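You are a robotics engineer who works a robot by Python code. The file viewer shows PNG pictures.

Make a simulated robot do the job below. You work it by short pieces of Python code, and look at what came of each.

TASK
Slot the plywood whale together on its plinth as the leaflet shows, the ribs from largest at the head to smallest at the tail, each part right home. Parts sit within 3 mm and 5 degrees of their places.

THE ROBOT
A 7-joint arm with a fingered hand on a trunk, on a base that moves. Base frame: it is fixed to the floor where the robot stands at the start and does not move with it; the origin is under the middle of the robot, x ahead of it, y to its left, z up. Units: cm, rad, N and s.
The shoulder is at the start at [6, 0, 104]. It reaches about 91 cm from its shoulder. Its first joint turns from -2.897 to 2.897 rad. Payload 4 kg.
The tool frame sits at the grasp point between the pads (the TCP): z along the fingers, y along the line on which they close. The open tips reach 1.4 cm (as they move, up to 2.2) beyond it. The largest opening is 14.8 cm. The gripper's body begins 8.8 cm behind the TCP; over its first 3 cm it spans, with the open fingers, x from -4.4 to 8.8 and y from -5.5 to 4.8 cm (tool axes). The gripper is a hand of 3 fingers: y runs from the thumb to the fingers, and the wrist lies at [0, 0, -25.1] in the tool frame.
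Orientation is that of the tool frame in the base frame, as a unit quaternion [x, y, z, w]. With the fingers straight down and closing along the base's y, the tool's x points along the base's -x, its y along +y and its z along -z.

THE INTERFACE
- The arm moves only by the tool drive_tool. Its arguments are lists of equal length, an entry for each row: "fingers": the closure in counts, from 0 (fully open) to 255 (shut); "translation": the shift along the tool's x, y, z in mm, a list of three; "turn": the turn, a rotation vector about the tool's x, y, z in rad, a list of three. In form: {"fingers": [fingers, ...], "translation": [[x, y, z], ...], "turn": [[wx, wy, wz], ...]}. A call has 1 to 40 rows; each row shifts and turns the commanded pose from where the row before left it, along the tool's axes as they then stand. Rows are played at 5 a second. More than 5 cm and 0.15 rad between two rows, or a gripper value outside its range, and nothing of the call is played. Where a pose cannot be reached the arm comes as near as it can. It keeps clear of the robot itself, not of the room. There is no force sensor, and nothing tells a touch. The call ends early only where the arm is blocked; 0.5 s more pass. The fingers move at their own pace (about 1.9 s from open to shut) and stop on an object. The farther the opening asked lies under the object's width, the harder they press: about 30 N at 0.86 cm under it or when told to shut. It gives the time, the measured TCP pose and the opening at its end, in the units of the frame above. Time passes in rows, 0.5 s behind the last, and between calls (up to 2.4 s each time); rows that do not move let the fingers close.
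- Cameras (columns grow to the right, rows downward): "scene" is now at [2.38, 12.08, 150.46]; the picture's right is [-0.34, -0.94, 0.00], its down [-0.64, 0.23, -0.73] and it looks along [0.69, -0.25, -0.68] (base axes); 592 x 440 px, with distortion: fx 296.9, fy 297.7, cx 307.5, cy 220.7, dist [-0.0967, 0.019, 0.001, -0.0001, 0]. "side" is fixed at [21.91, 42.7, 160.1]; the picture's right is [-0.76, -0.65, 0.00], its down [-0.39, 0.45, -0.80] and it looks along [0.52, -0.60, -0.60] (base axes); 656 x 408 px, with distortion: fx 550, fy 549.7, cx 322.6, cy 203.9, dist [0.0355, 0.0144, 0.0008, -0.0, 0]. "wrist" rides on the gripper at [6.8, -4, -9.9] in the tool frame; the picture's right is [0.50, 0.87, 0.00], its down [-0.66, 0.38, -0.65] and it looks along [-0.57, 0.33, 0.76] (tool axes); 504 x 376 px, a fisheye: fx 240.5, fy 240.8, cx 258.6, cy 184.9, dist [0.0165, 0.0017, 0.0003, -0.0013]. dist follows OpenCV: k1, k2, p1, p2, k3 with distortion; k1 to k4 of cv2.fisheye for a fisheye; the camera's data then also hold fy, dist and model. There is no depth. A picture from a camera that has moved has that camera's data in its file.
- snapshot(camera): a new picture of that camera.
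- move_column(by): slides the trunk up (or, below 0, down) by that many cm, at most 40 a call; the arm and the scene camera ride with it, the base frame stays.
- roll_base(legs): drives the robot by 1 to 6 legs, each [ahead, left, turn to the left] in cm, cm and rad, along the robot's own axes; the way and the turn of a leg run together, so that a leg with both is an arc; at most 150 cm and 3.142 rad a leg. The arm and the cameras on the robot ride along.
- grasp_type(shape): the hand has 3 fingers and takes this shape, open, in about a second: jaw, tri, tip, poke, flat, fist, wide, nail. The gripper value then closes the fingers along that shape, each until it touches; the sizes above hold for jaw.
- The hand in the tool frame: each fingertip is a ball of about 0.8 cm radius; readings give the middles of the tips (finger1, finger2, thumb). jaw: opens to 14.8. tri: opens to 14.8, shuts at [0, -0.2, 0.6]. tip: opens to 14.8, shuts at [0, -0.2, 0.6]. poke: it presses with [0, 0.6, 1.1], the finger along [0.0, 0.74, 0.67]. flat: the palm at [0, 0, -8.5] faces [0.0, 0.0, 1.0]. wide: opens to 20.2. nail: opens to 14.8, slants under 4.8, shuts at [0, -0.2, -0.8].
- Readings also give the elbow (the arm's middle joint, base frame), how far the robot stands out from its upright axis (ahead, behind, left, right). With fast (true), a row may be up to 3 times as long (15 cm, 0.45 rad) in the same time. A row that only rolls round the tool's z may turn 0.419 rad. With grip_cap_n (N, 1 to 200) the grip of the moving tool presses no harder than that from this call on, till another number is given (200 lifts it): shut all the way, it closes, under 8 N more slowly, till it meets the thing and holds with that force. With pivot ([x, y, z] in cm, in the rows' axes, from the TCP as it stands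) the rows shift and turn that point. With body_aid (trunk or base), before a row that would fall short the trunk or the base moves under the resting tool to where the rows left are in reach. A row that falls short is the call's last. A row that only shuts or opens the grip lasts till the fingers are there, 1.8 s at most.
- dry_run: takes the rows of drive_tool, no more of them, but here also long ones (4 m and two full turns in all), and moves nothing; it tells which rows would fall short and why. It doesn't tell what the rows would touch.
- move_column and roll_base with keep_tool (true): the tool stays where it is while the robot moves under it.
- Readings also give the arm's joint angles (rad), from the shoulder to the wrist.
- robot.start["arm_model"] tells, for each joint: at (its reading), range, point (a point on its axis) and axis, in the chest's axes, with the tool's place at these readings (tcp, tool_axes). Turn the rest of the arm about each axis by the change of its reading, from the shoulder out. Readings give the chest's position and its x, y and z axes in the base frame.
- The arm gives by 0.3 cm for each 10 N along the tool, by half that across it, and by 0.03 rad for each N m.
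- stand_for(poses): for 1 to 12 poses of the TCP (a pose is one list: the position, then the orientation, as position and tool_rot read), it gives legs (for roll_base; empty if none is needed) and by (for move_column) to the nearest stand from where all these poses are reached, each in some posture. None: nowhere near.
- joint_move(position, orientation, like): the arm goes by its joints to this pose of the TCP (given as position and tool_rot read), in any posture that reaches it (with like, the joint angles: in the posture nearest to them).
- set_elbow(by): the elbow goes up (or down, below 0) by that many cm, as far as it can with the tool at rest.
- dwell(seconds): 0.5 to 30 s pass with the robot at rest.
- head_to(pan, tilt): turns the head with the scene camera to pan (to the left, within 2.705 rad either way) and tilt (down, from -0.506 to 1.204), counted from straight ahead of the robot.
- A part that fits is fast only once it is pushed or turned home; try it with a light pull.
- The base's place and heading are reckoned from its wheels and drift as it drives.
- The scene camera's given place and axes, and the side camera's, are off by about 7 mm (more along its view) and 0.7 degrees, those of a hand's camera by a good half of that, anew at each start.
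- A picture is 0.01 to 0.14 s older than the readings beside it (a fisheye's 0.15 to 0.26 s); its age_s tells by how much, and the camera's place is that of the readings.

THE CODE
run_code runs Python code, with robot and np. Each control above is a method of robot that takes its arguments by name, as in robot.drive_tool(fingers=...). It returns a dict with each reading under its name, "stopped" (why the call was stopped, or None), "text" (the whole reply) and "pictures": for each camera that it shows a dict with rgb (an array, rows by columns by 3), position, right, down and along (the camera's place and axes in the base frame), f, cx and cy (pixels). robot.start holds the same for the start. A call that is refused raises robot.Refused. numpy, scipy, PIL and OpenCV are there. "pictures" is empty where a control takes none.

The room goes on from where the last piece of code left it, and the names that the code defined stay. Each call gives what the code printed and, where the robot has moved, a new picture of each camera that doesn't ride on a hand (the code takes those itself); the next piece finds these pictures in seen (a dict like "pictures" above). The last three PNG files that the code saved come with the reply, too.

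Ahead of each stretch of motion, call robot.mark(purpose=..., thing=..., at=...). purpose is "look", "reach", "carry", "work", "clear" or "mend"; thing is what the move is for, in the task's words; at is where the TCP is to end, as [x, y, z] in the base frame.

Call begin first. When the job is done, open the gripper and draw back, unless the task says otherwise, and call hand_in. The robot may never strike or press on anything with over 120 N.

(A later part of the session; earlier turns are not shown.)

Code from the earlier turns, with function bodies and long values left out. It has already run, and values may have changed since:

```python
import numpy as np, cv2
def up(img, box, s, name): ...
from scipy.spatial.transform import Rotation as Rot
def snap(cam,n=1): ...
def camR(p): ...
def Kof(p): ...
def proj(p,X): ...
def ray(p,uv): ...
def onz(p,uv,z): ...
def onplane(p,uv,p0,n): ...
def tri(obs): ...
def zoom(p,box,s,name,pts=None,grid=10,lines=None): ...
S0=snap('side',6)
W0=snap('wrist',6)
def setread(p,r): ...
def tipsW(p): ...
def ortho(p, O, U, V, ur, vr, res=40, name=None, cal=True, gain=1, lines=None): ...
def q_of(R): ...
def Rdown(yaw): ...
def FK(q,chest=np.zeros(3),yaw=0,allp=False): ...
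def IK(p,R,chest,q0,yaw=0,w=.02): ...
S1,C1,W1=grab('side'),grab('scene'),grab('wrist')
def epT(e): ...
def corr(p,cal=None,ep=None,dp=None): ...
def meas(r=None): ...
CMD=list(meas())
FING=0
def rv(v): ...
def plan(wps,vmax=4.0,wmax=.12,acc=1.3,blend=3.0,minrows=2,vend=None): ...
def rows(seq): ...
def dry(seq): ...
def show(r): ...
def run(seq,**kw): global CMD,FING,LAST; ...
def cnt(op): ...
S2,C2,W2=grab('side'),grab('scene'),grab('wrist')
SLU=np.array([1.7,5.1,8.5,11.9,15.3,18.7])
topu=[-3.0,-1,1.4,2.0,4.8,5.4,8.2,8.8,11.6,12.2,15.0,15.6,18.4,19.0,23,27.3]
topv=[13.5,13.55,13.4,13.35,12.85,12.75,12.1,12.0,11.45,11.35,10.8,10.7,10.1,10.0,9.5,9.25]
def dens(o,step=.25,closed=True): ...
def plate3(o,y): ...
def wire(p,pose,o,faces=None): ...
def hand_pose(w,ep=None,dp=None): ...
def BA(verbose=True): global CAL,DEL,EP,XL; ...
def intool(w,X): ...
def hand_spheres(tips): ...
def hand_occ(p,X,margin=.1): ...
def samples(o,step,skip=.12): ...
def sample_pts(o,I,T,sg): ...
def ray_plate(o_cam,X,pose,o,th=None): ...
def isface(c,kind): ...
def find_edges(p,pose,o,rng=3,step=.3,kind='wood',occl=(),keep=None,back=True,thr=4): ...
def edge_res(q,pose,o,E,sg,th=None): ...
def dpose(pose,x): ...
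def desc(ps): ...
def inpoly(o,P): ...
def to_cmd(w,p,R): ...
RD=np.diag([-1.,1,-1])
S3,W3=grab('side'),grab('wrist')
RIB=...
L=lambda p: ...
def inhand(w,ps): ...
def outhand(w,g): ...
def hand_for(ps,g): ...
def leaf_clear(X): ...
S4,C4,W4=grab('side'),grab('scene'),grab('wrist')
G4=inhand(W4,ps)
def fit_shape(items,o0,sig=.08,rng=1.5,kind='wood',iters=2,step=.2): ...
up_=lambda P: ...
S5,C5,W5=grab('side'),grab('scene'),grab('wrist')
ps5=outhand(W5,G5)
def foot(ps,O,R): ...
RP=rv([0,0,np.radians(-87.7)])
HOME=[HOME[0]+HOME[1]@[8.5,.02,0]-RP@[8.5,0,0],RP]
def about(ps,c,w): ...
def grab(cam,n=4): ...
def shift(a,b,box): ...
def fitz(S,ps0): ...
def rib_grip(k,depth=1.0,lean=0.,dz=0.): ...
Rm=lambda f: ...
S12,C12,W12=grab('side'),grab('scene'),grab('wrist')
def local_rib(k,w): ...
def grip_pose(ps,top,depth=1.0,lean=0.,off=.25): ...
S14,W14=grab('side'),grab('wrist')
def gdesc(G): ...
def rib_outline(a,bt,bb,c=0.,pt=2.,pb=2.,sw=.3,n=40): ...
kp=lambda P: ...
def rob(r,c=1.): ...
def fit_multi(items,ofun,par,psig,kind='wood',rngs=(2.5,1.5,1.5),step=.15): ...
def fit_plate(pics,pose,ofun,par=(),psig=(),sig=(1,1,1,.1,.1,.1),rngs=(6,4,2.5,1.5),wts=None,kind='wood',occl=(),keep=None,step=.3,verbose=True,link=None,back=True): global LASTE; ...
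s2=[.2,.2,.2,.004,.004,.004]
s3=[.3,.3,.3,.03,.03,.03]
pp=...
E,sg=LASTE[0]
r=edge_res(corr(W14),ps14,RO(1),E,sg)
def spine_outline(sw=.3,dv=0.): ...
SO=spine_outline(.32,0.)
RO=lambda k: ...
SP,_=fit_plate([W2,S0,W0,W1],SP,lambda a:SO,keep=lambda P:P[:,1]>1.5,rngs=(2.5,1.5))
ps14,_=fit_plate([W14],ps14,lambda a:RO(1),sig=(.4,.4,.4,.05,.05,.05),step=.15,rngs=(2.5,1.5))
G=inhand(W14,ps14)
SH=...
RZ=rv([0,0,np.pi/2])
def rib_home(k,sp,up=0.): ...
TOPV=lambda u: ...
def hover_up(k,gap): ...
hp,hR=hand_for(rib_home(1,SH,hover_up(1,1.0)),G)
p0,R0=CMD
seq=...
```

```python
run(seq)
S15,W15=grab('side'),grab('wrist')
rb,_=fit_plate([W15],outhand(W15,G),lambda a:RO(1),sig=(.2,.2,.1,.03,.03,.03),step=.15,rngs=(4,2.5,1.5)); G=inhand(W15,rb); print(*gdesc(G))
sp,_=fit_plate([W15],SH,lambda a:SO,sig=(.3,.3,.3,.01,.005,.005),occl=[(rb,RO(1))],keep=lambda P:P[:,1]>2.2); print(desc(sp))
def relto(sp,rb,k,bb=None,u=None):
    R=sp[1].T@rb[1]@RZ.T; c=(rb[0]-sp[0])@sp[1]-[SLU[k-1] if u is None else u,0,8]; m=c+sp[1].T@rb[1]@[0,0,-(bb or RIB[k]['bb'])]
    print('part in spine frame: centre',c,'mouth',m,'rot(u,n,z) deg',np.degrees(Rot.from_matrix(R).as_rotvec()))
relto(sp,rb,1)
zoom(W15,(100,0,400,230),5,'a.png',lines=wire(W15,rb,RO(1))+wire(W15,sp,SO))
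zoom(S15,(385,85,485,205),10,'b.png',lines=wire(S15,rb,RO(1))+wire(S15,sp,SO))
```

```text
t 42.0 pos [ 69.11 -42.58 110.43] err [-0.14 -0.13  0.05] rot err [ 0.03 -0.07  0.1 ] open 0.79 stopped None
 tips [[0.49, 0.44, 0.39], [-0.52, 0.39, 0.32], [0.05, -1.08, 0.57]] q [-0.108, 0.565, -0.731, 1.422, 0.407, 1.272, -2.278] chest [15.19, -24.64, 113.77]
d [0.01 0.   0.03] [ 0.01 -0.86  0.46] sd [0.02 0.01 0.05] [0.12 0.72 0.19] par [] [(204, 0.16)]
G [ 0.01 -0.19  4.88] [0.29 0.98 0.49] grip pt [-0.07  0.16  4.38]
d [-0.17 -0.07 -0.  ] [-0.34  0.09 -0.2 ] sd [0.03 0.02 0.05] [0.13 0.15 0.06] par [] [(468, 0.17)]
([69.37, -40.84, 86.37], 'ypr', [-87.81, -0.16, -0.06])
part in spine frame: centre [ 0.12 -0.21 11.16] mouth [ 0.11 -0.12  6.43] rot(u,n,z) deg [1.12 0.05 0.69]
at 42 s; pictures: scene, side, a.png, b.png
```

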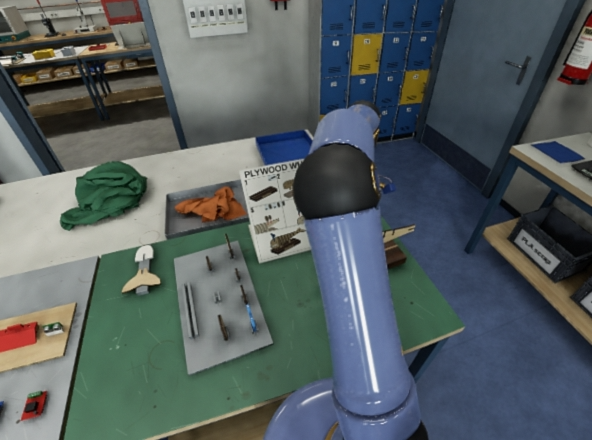

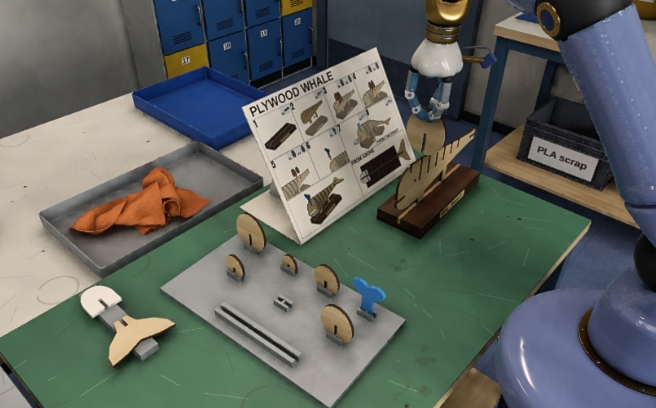

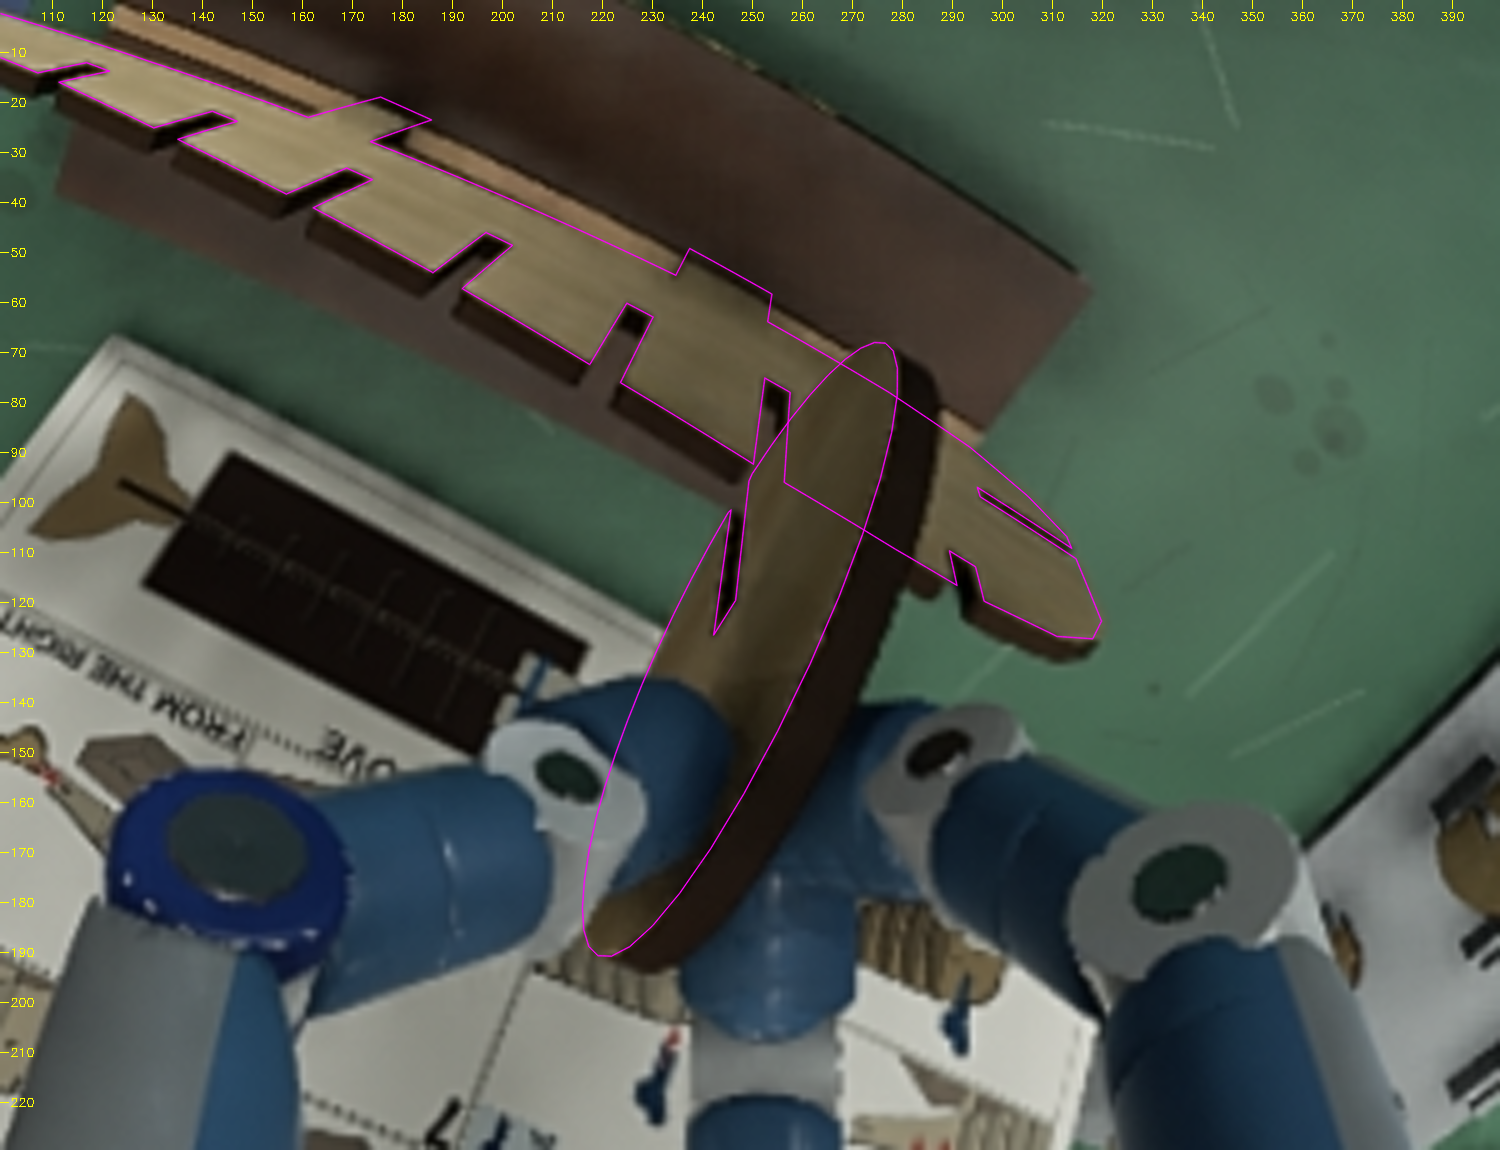

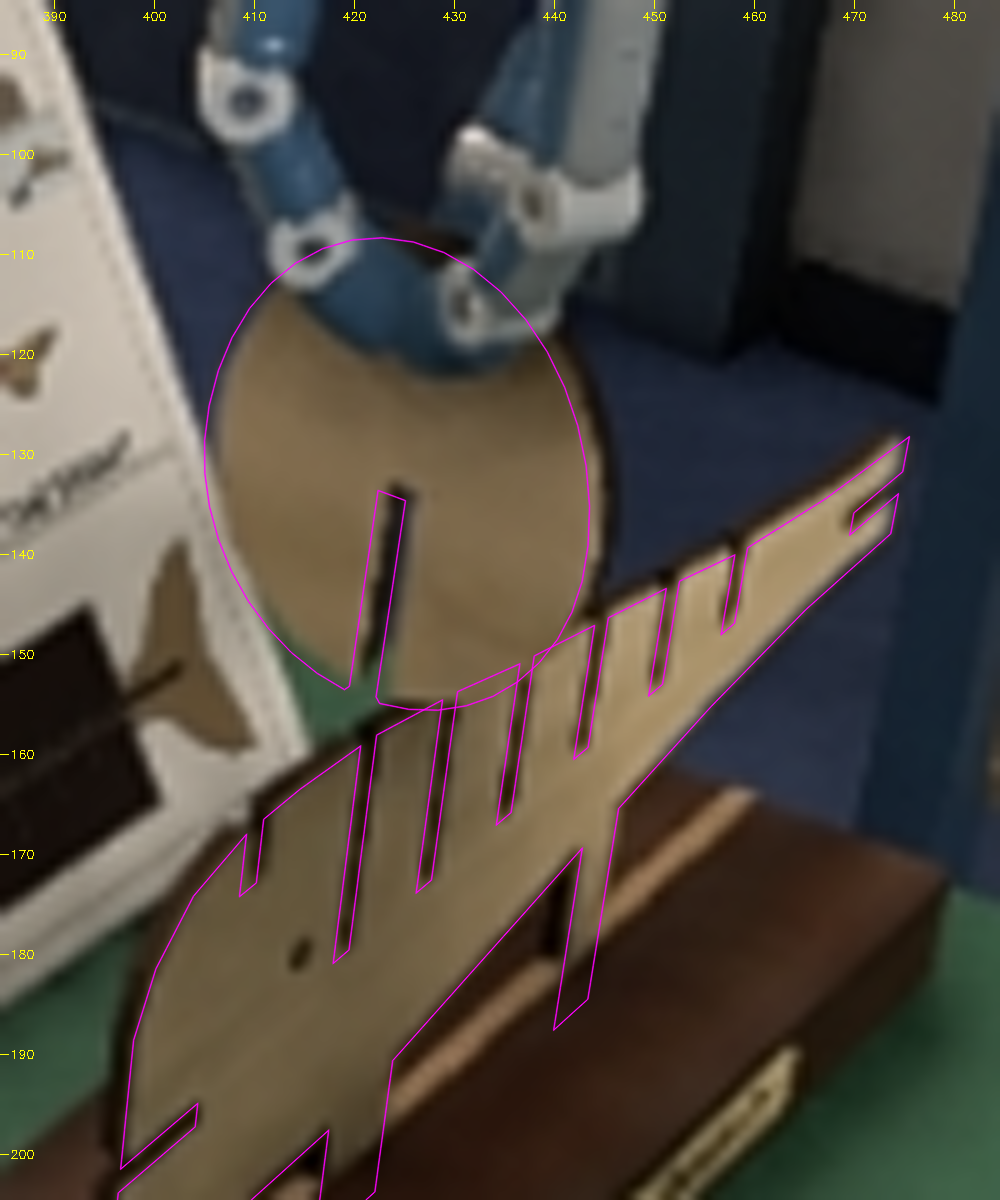

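```python
def comp(a,b): return [a[0]+a[1]@b[0],a[1]@b[1]]
def inv(a): return [-a[1].T@a[0],a[1].T]
PLACED={}
def measure(W,S,G,o,kind='wood',keepP=None,sigP=(.25,.25,.15,.03,.03,.03),sp0=None,use_side=True,rngs=(4,2.5,1.5)):
    sp0=sp0 or SH
    oc=lambda sp:[(comp(sp,r_),o_) for r_,o_ in PLACED.values()]
    rb,_=fit_plate([W],outhand(W,G),lambda a:o,sig=sigP,step=.12,rngs=rngs,kind=kind,keep=keepP,verbose=False); n0=len(LASTE[0][0])
    sp,_=fit_plate([W],sp0,lambda a:SO,sig=(.3,.3,.2,.015,.003,.004),occl=[(rb,o)]+oc(sp0),keep=lambda P:P[:,1]>2.2,verbose=False); n1=len(LASTE[0][0])
    rel=comp(inv(sp),rb); rel0=rel
    if use_side:
        spS,_=fit_plate([S],sp0,lambda a:SO,sig=(.05,.05,.05,.02,.003,.003),occl=[(rb,o)]+oc(sp0),keep=lambda P:P[:,1]>2.2,rngs=(2,1.5),verbose=False)
        fr={id(W):sp,id(S):spS}
        rel,_=fit_plate([W,S],rel,lambda a:o,sig=(.3,.3,.3,.03,.03,.03),step=.12,rngs=(2.5,1.5),kind=kind,keep=keepP,link=lambda p,ps:comp(fr[id(p)],ps),occl=[(sp,SO)]+oc(sp),wts=[1,.7])
    else: spS=sp
    rb=comp(sp,rel); print('n',n0,n1,'spine',desc(sp),'side',desc(spS))
    return rb,sp,rel0,spS,rel
rb,sp,rel0,spS,rel=measure(W15,S15,G,RO(1)); relto(sp,comp(sp,rel0),1); relto(sp,rb,1)
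zoom(S15,(385,85,485,205),10,'b.png',lines=wire(S15,comp(spS,rel),RO(1))+wire(S15,spS,SO))
zoom(W15,(215,55,305,135),13,'a.png',lines=wire(W15,rb,RO(1))+wire(W15,sp,SO))
```

```text
d [-0.07 -0.03  0.13] [0.14 0.1  0.1 ] sd [0.01 0.01 0.03] [0.09 0.49 0.16] par [] [(255, 0.21), (301, 0.2)]
n 253 466 spine ([69.37, -40.85, 86.36], 'ypr', [-87.82, -0.2, -0.07]) side ([69.45, -41.0, 86.38], 'ypr', [-87.64, -0.27, 0.26])
part in spine frame: centre [ 0.12 -0.22 11.18] mouth [ 0.11 -0.1   6.45] rot(u,n,z) deg [1.47 0.1  0.74]
part in spine frame: centre [ 0.16 -0.29 11.3 ] mouth [ 0.14 -0.18  6.57] rot(u,n,z) deg [1.37 0.23 0.85]
at 42 s; pictures: b.png, a.png
```

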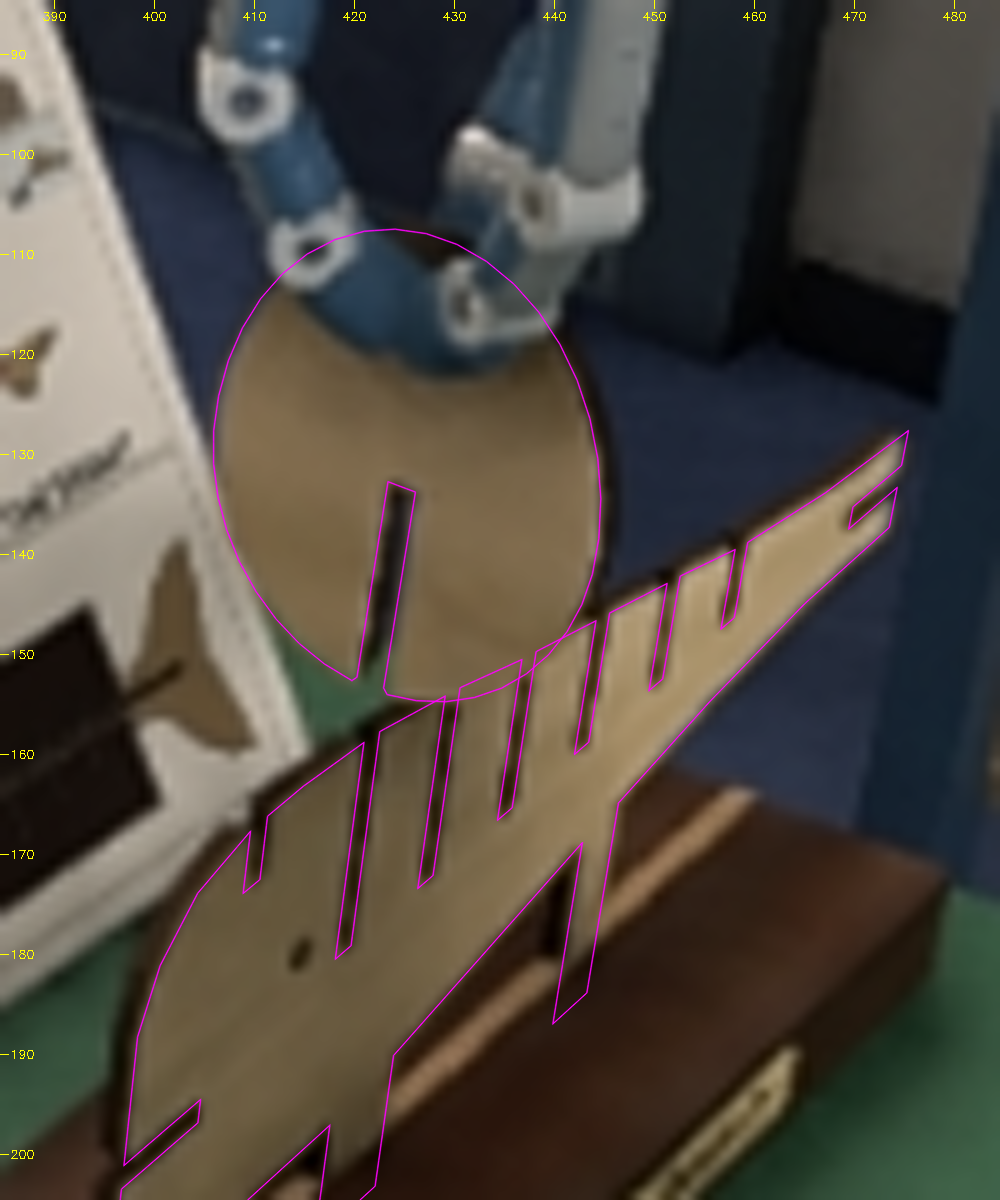

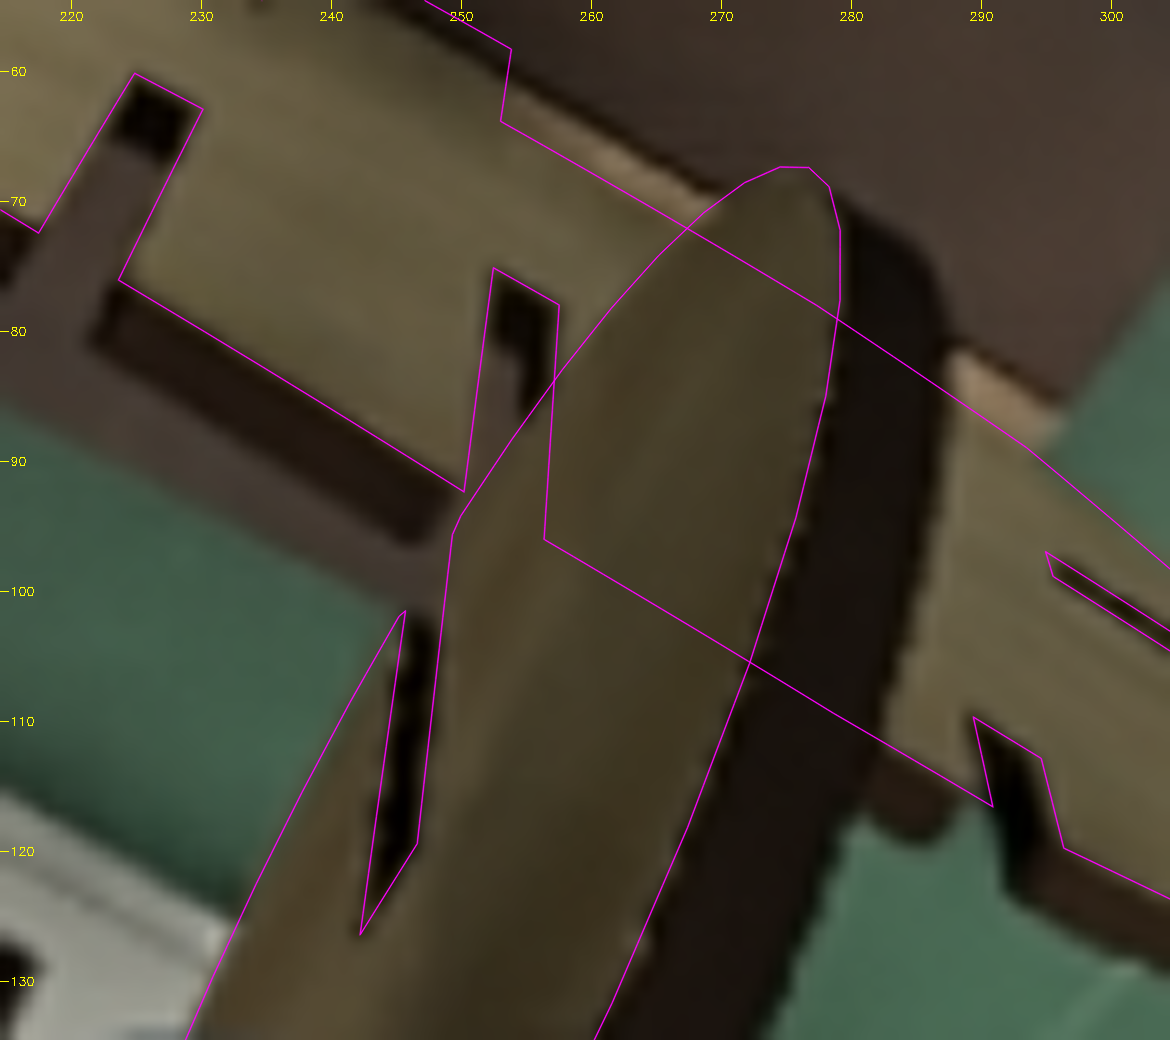

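```python
def cmd_for(W,rb,target): return to_cmd(W,*hand_for(target,inhand(W,rb)))
def line(p,R,n,f=None,ease=True):
    p0,R0=CMD; w=Rot.from_matrix(R@R0.T).as_rotvec(); ts=np.arange(1,n+1)/n
    return [(p0+(p-p0)*t,rv(w*t)@R0,FING if f is None else f) for t in ts]
a=cmd_for(W15,rb,rib_home(1,sp,10.6)); b=cmd_for(W15,rb,rib_home(1,sp,5.9)); print(a[0]-CMD[0],b[0]-CMD[0])
run(plan([(a[0],a[1],255,.3),(b[0],b[1],255)],vmax=1.3,acc=.5))
S16,W16=grab('side'),grab('wrist'); G=inhand(W15,rb)
rb,sp,rel0,spS,rel=measure(W16,S16,G,RO(1)); relto(sp,comp(sp,rel0),1); relto(sp,rb,1)
zoom(S16,(385,100,485,205),10,'b.png',lines=wire(S16,comp(spS,rel),RO(1))+wire(S16,spS,SO))
zoom(W16,(200,50,330,160),10,'a.png')
```

```text
[ 0.4   0.19 -0.7 ] [ 0.39  0.17 -5.4 ]
t 43.8 pos [ 69.61 -42.33 105.04] err [-0.03 -0.06  0.06] rot err [-0.17 -0.17 -0.09] open 0.79 stopped None
 tips [[0.49, 0.44, 0.39], [-0.52, 0.39, 0.32], [0.05, -1.08, 0.57]] q [-0.122, 0.642, -0.726, 1.484, 0.452, 1.169, -2.285] chest [15.21, -24.53, 113.89]
d [-0.02 -0.02  0.09] [ 0.07 -2.84  0.21] sd [0.01 0.01 0.03] [0.1  0.63 0.17] par [] [(183, 0.18), (227, 0.25)]
n 206 436 spine ([69.38, -40.78, 86.35], 'ypr', [-87.79, -0.24, -0.46]) side ([69.44, -41.01, 86.38], 'ypr', [-87.64, -0.26, -0.55])
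part in spine frame: centre [0.   0.04 5.77] mouth [ 0.03 -0.18  1.04] rot(u,n,z) deg [-2.72 -0.31 -0.39]
part in spine frame: centre [0.03 0.02 5.86] mouth [0.05 0.03 1.13] rot(u,n,z) deg [ 0.13 -0.25 -0.17]
at 44 s; pictures: scene, side, b.png, a.png
```

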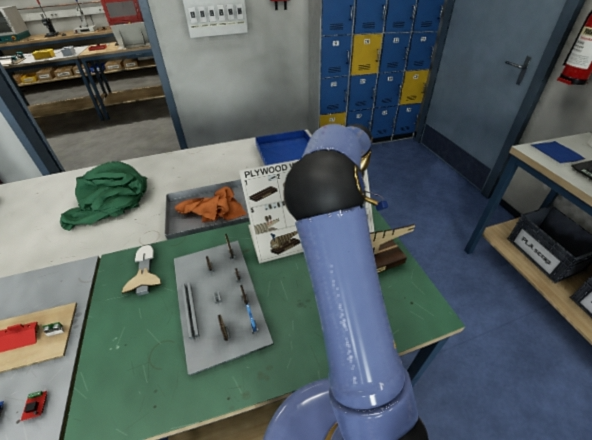

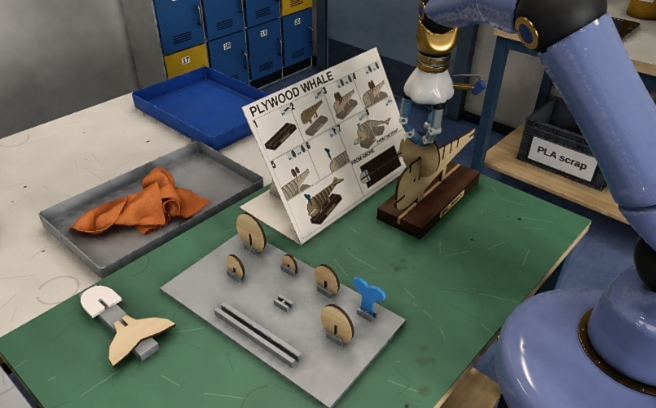

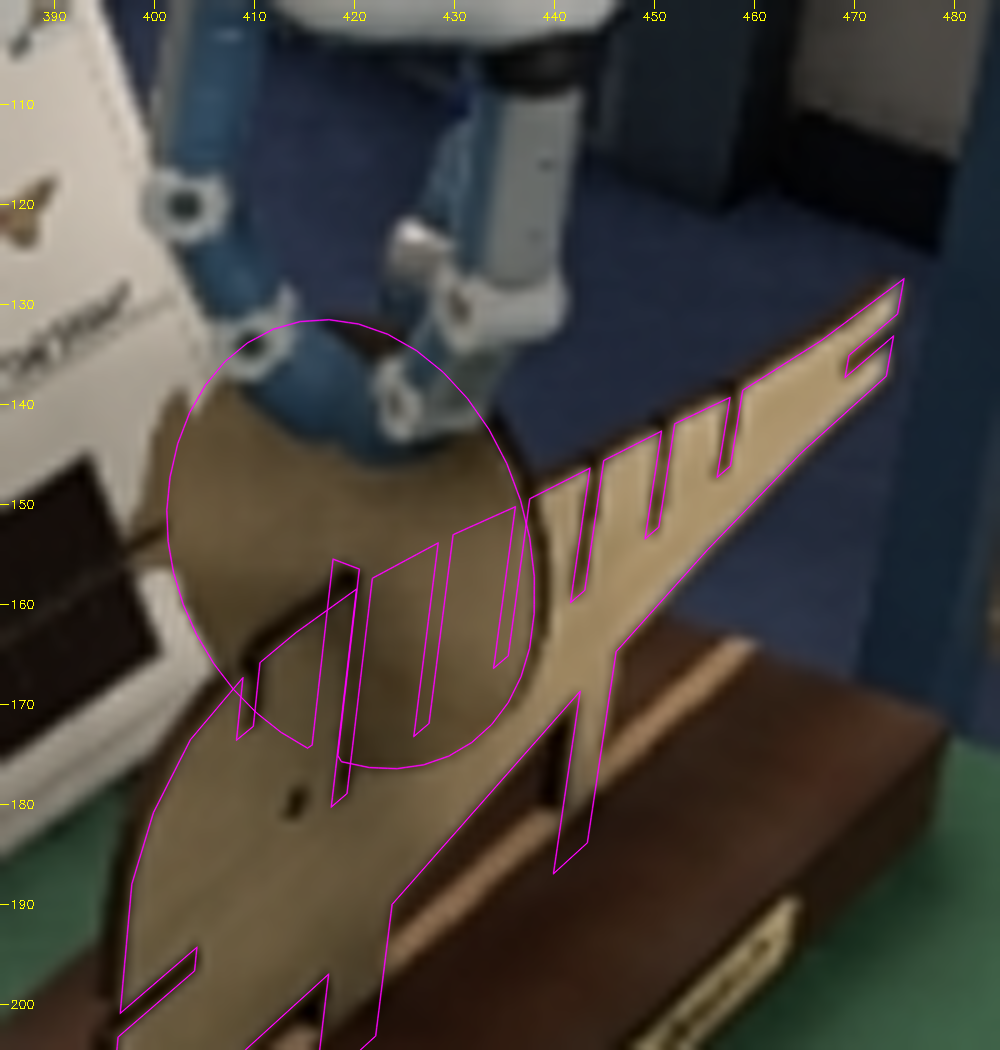

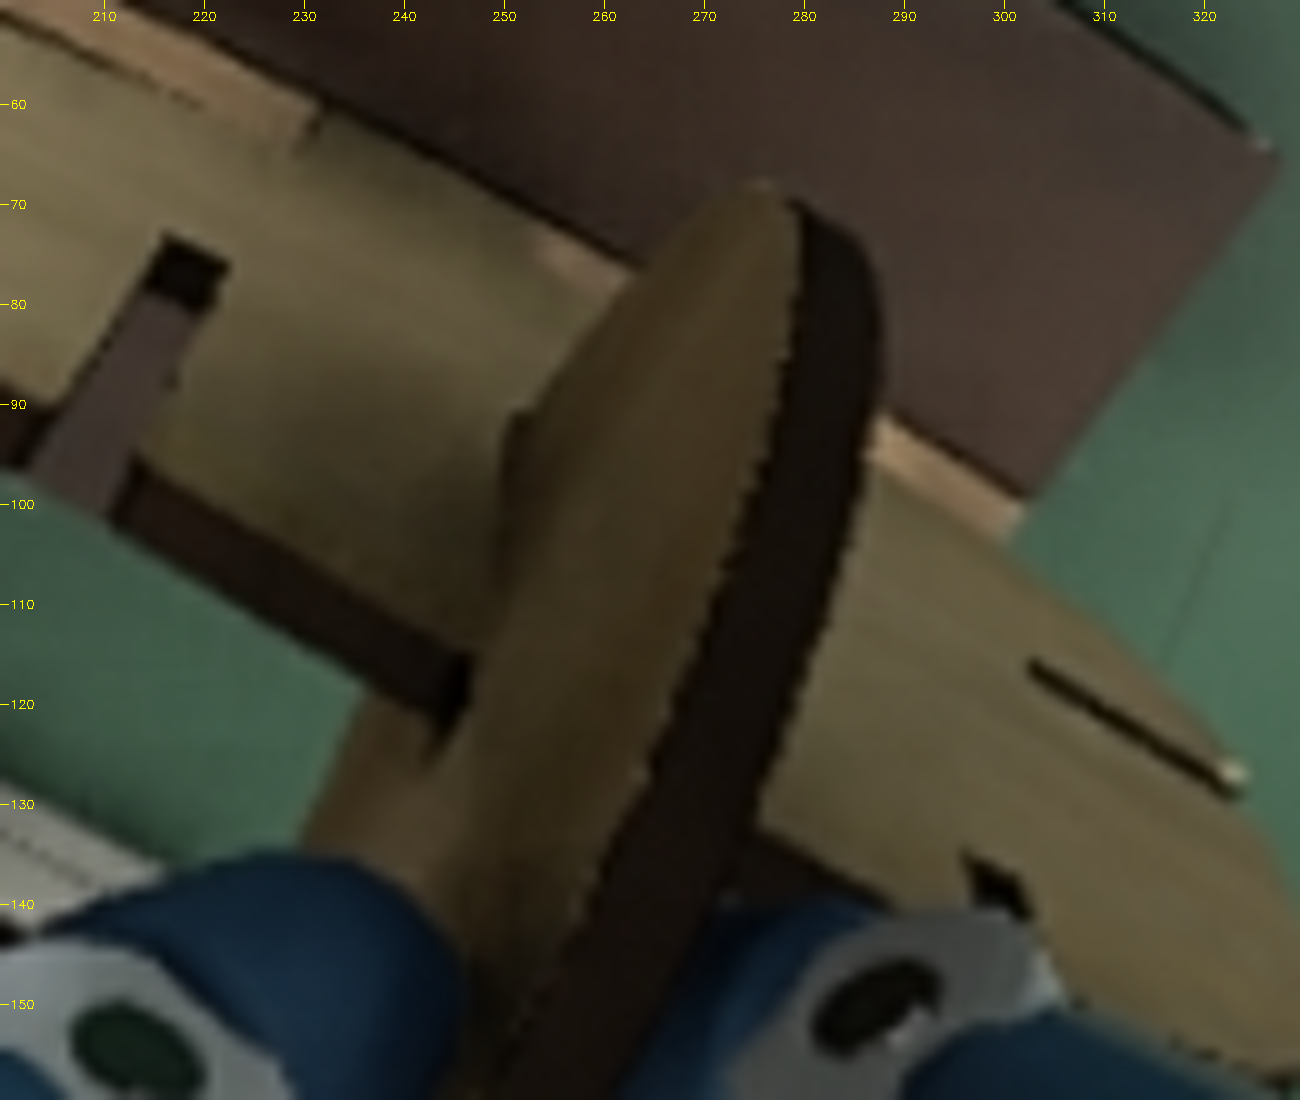

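```python
p0,R0=CMD; nW=SH[1][:,1]
pe=p0-.09*nW-[0,0,5.83-2.3]
run(plan([(p0-.03*nW-[0,0,1.3],R0,255),(pe,R0,255)],vmax=.7,acc=.4))
S17,W17=grab('side'),grab('wrist'); G=inhand(W16,rb)
rb,sp,rel0,spS,rel=measure(W17,S17,G,RO(1),keepP=lambda P:(np.abs(P[:,0])>.5)); relto(sp,comp(sp,rel0),1); relto(sp,rb,1)
zoom(S17,(385,110,485,215),10,'b.png',lines=wire(S17,comp(spS,rel),RO(1))+wire(S17,spS,SO))
zoom(W17,(180,50,350,200),8,'a.png')
```

```text
t 45.4 pos [ 69.5  -42.27 101.47] err [-0.05  0.01  0.02] rot err [-0.17 -0.17  0.02] open 0.79 stopped None
 tips [[0.49, 0.5, 0.42], [-0.5, 0.48, 0.35], [0.05, -1.08, 0.57]] q [-0.103, 0.679, -0.693, 1.532, 0.475, 1.086, -2.306] chest [15.2, -24.53, 113.89]
d [-0.03 -0.01  0.05] [ 0.1  -0.92  0.22] sd [0.01 0.02 0.03] [0.2  0.8  0.31] par [] [(142, 0.18), (163, 0.32)]
n 143 371 spine ([69.28, -40.8, 86.37], 'ypr', [-87.84, -0.27, -0.43]) side ([69.43, -41.03, 86.4], 'ypr', [-87.64, -0.25, -0.21])
part in spine frame: centre [-0.01  0.07  2.28] mouth [ 0.01  0.06 -2.45] rot(u,n,z) deg [-0.13 -0.19 -0.3 ]
part in spine frame: centre [0.   0.04 2.33] mouth [ 0.01  0.11 -2.4 ] rot(u,n,z) deg [ 0.79 -0.09 -0.08]
at 45 s; pictures: scene, side, b.png, a.png
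```

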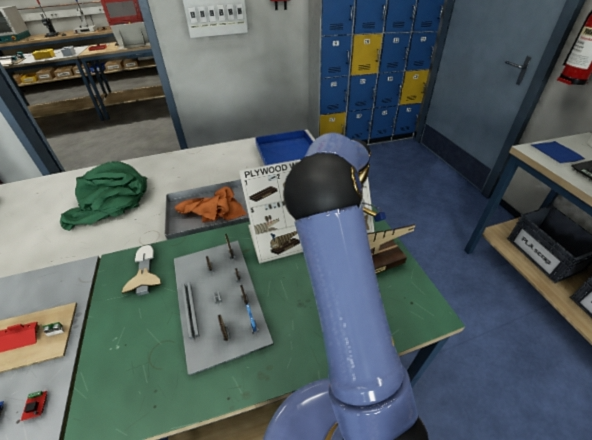

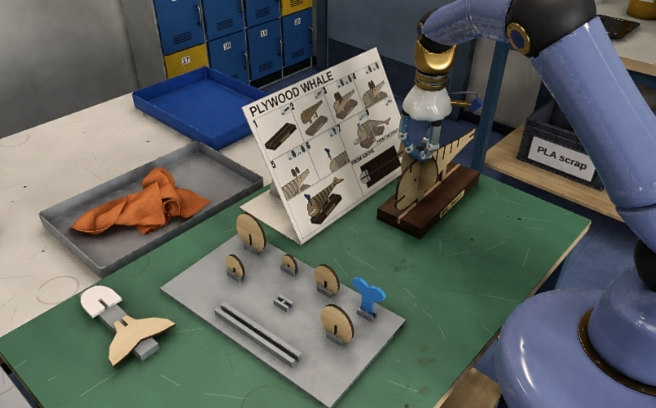

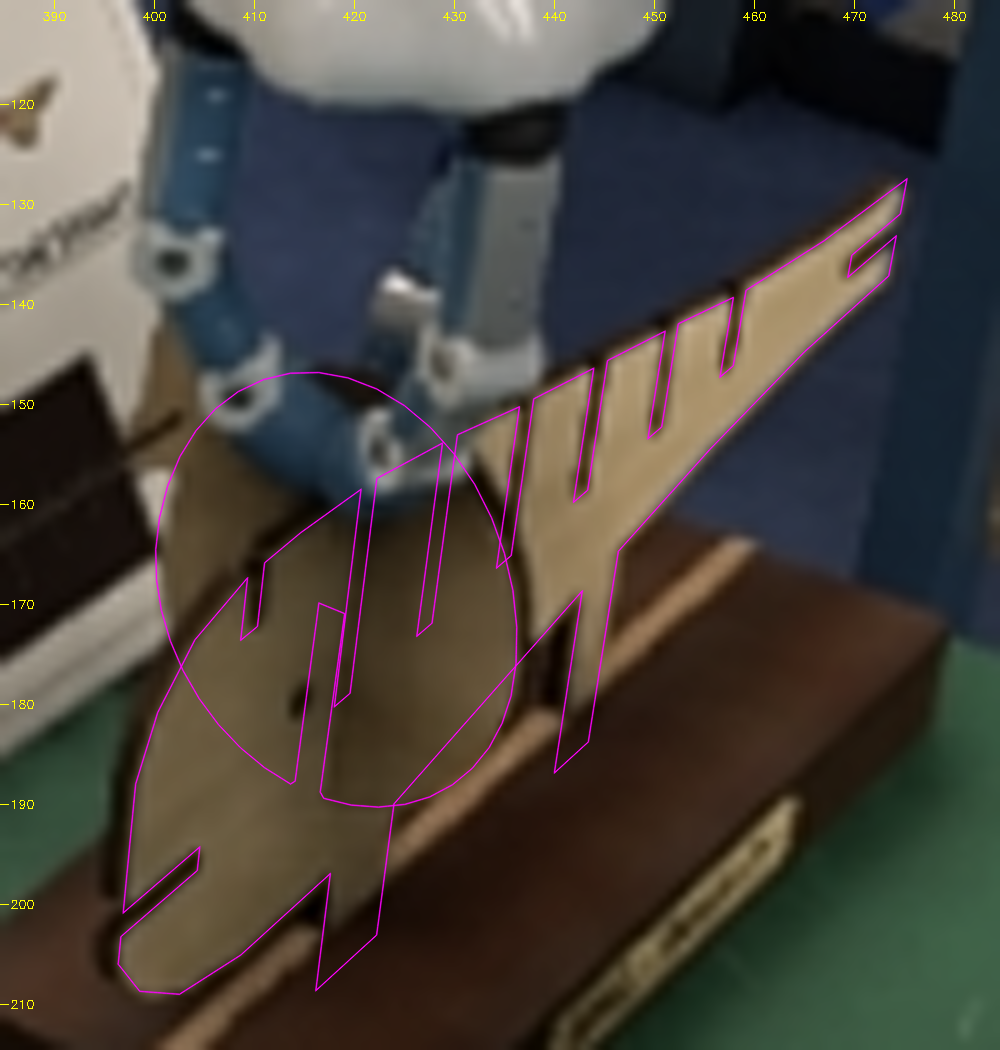

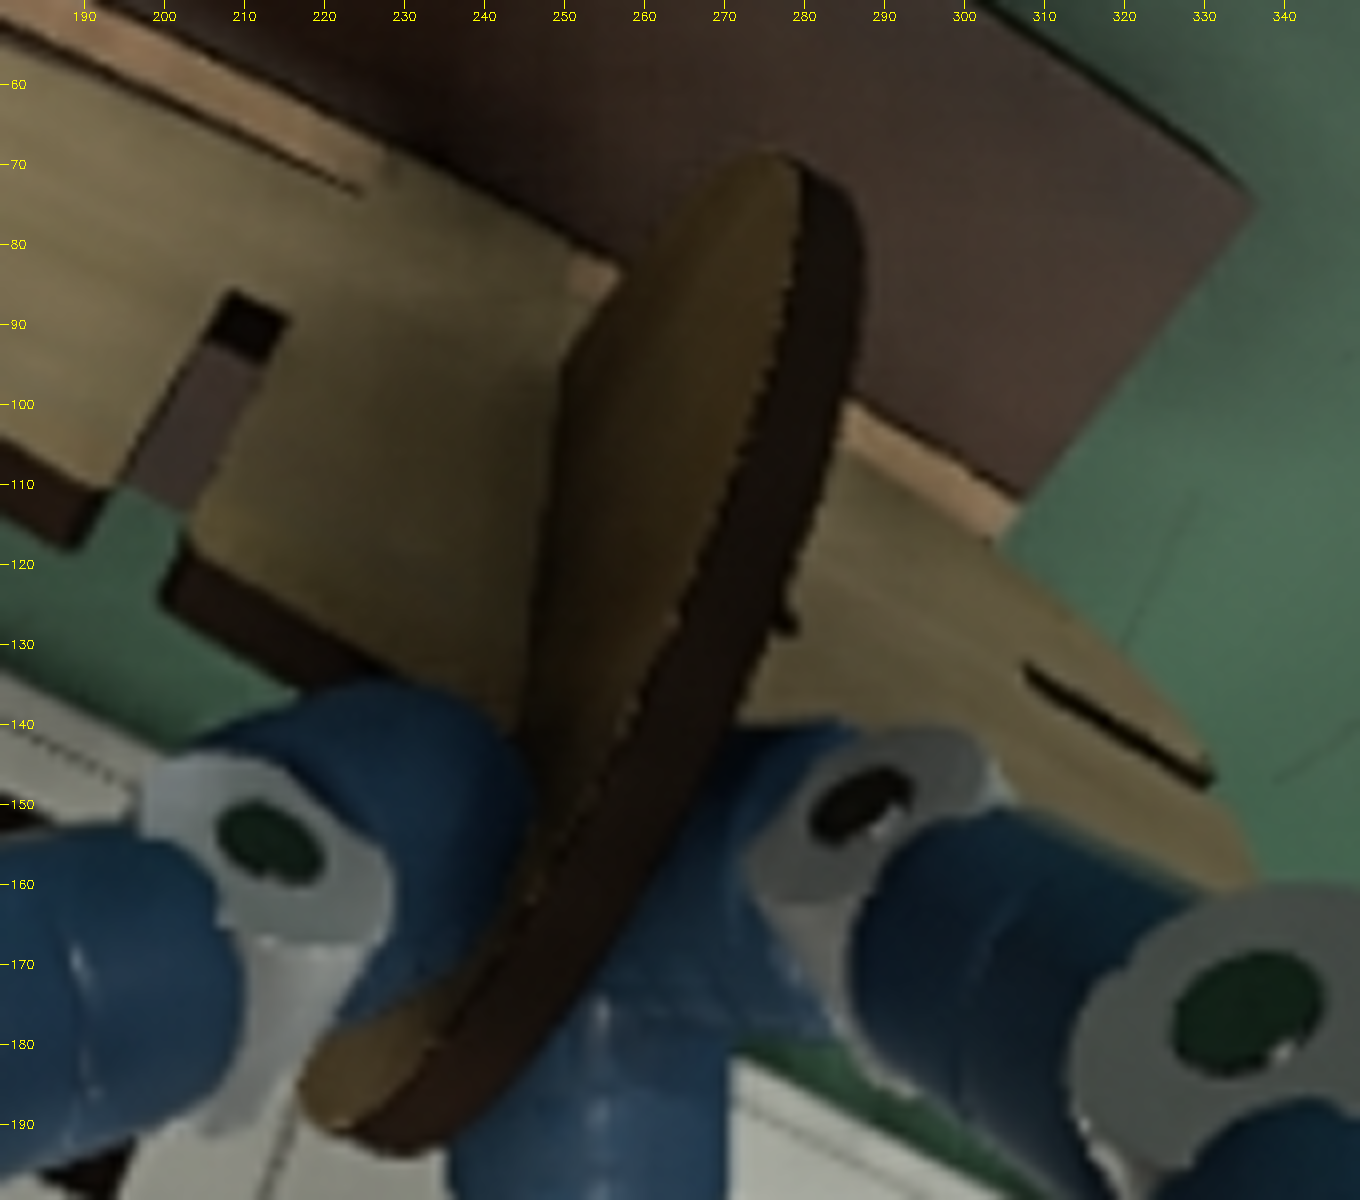

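```python
robot.mark(purpose='clear',thing='largest rib',at=(CMD[0]+[0,0,.2]).tolist())
p0,R0=CMD
run([(p0,R0,cnt(2.0)),(p0+[0,0,.2],R0,cnt(3))])
S18,W18=grab('side'),grab('wrist')
def check_rib(k,W,S,up0=0.):
    o=RO(k); kp_=lambda P:(np.abs(P[:,0])>.5)
    G_=inhand(W,rib_home(k,sp,up0))
    return measure(W,S,G_,o,keepP=kp_,sigP=(.1,.1,.5,.02,.02,.04))
zoom(S18,(385,110,485,215),10,'b.png',lines=wire(S18,rib_home(1,spS),RO(1)))
zoom(W18,(180,50,350,200),8,'a.png',lines=wire(W18,rib_home(1,sp),RO(1)))
```

```text
t 47.1 pos [ 69.42 -42.42 101.6 ] err [-0.13 -0.14 -0.05] rot err [-0.17 -0.17  0.02] open 2.86 stopped None
 tips [[1.99, 1.09, 0.54], [-1.98, 1.09, 0.62], [-0.03, -2.31, 0.61]] q [-0.105, 0.675, -0.693, 1.531, 0.471, 1.089, -2.304] chest [15.2, -24.53, 113.89]
at 47 s; pictures: scene, side, b.png, a.png
```

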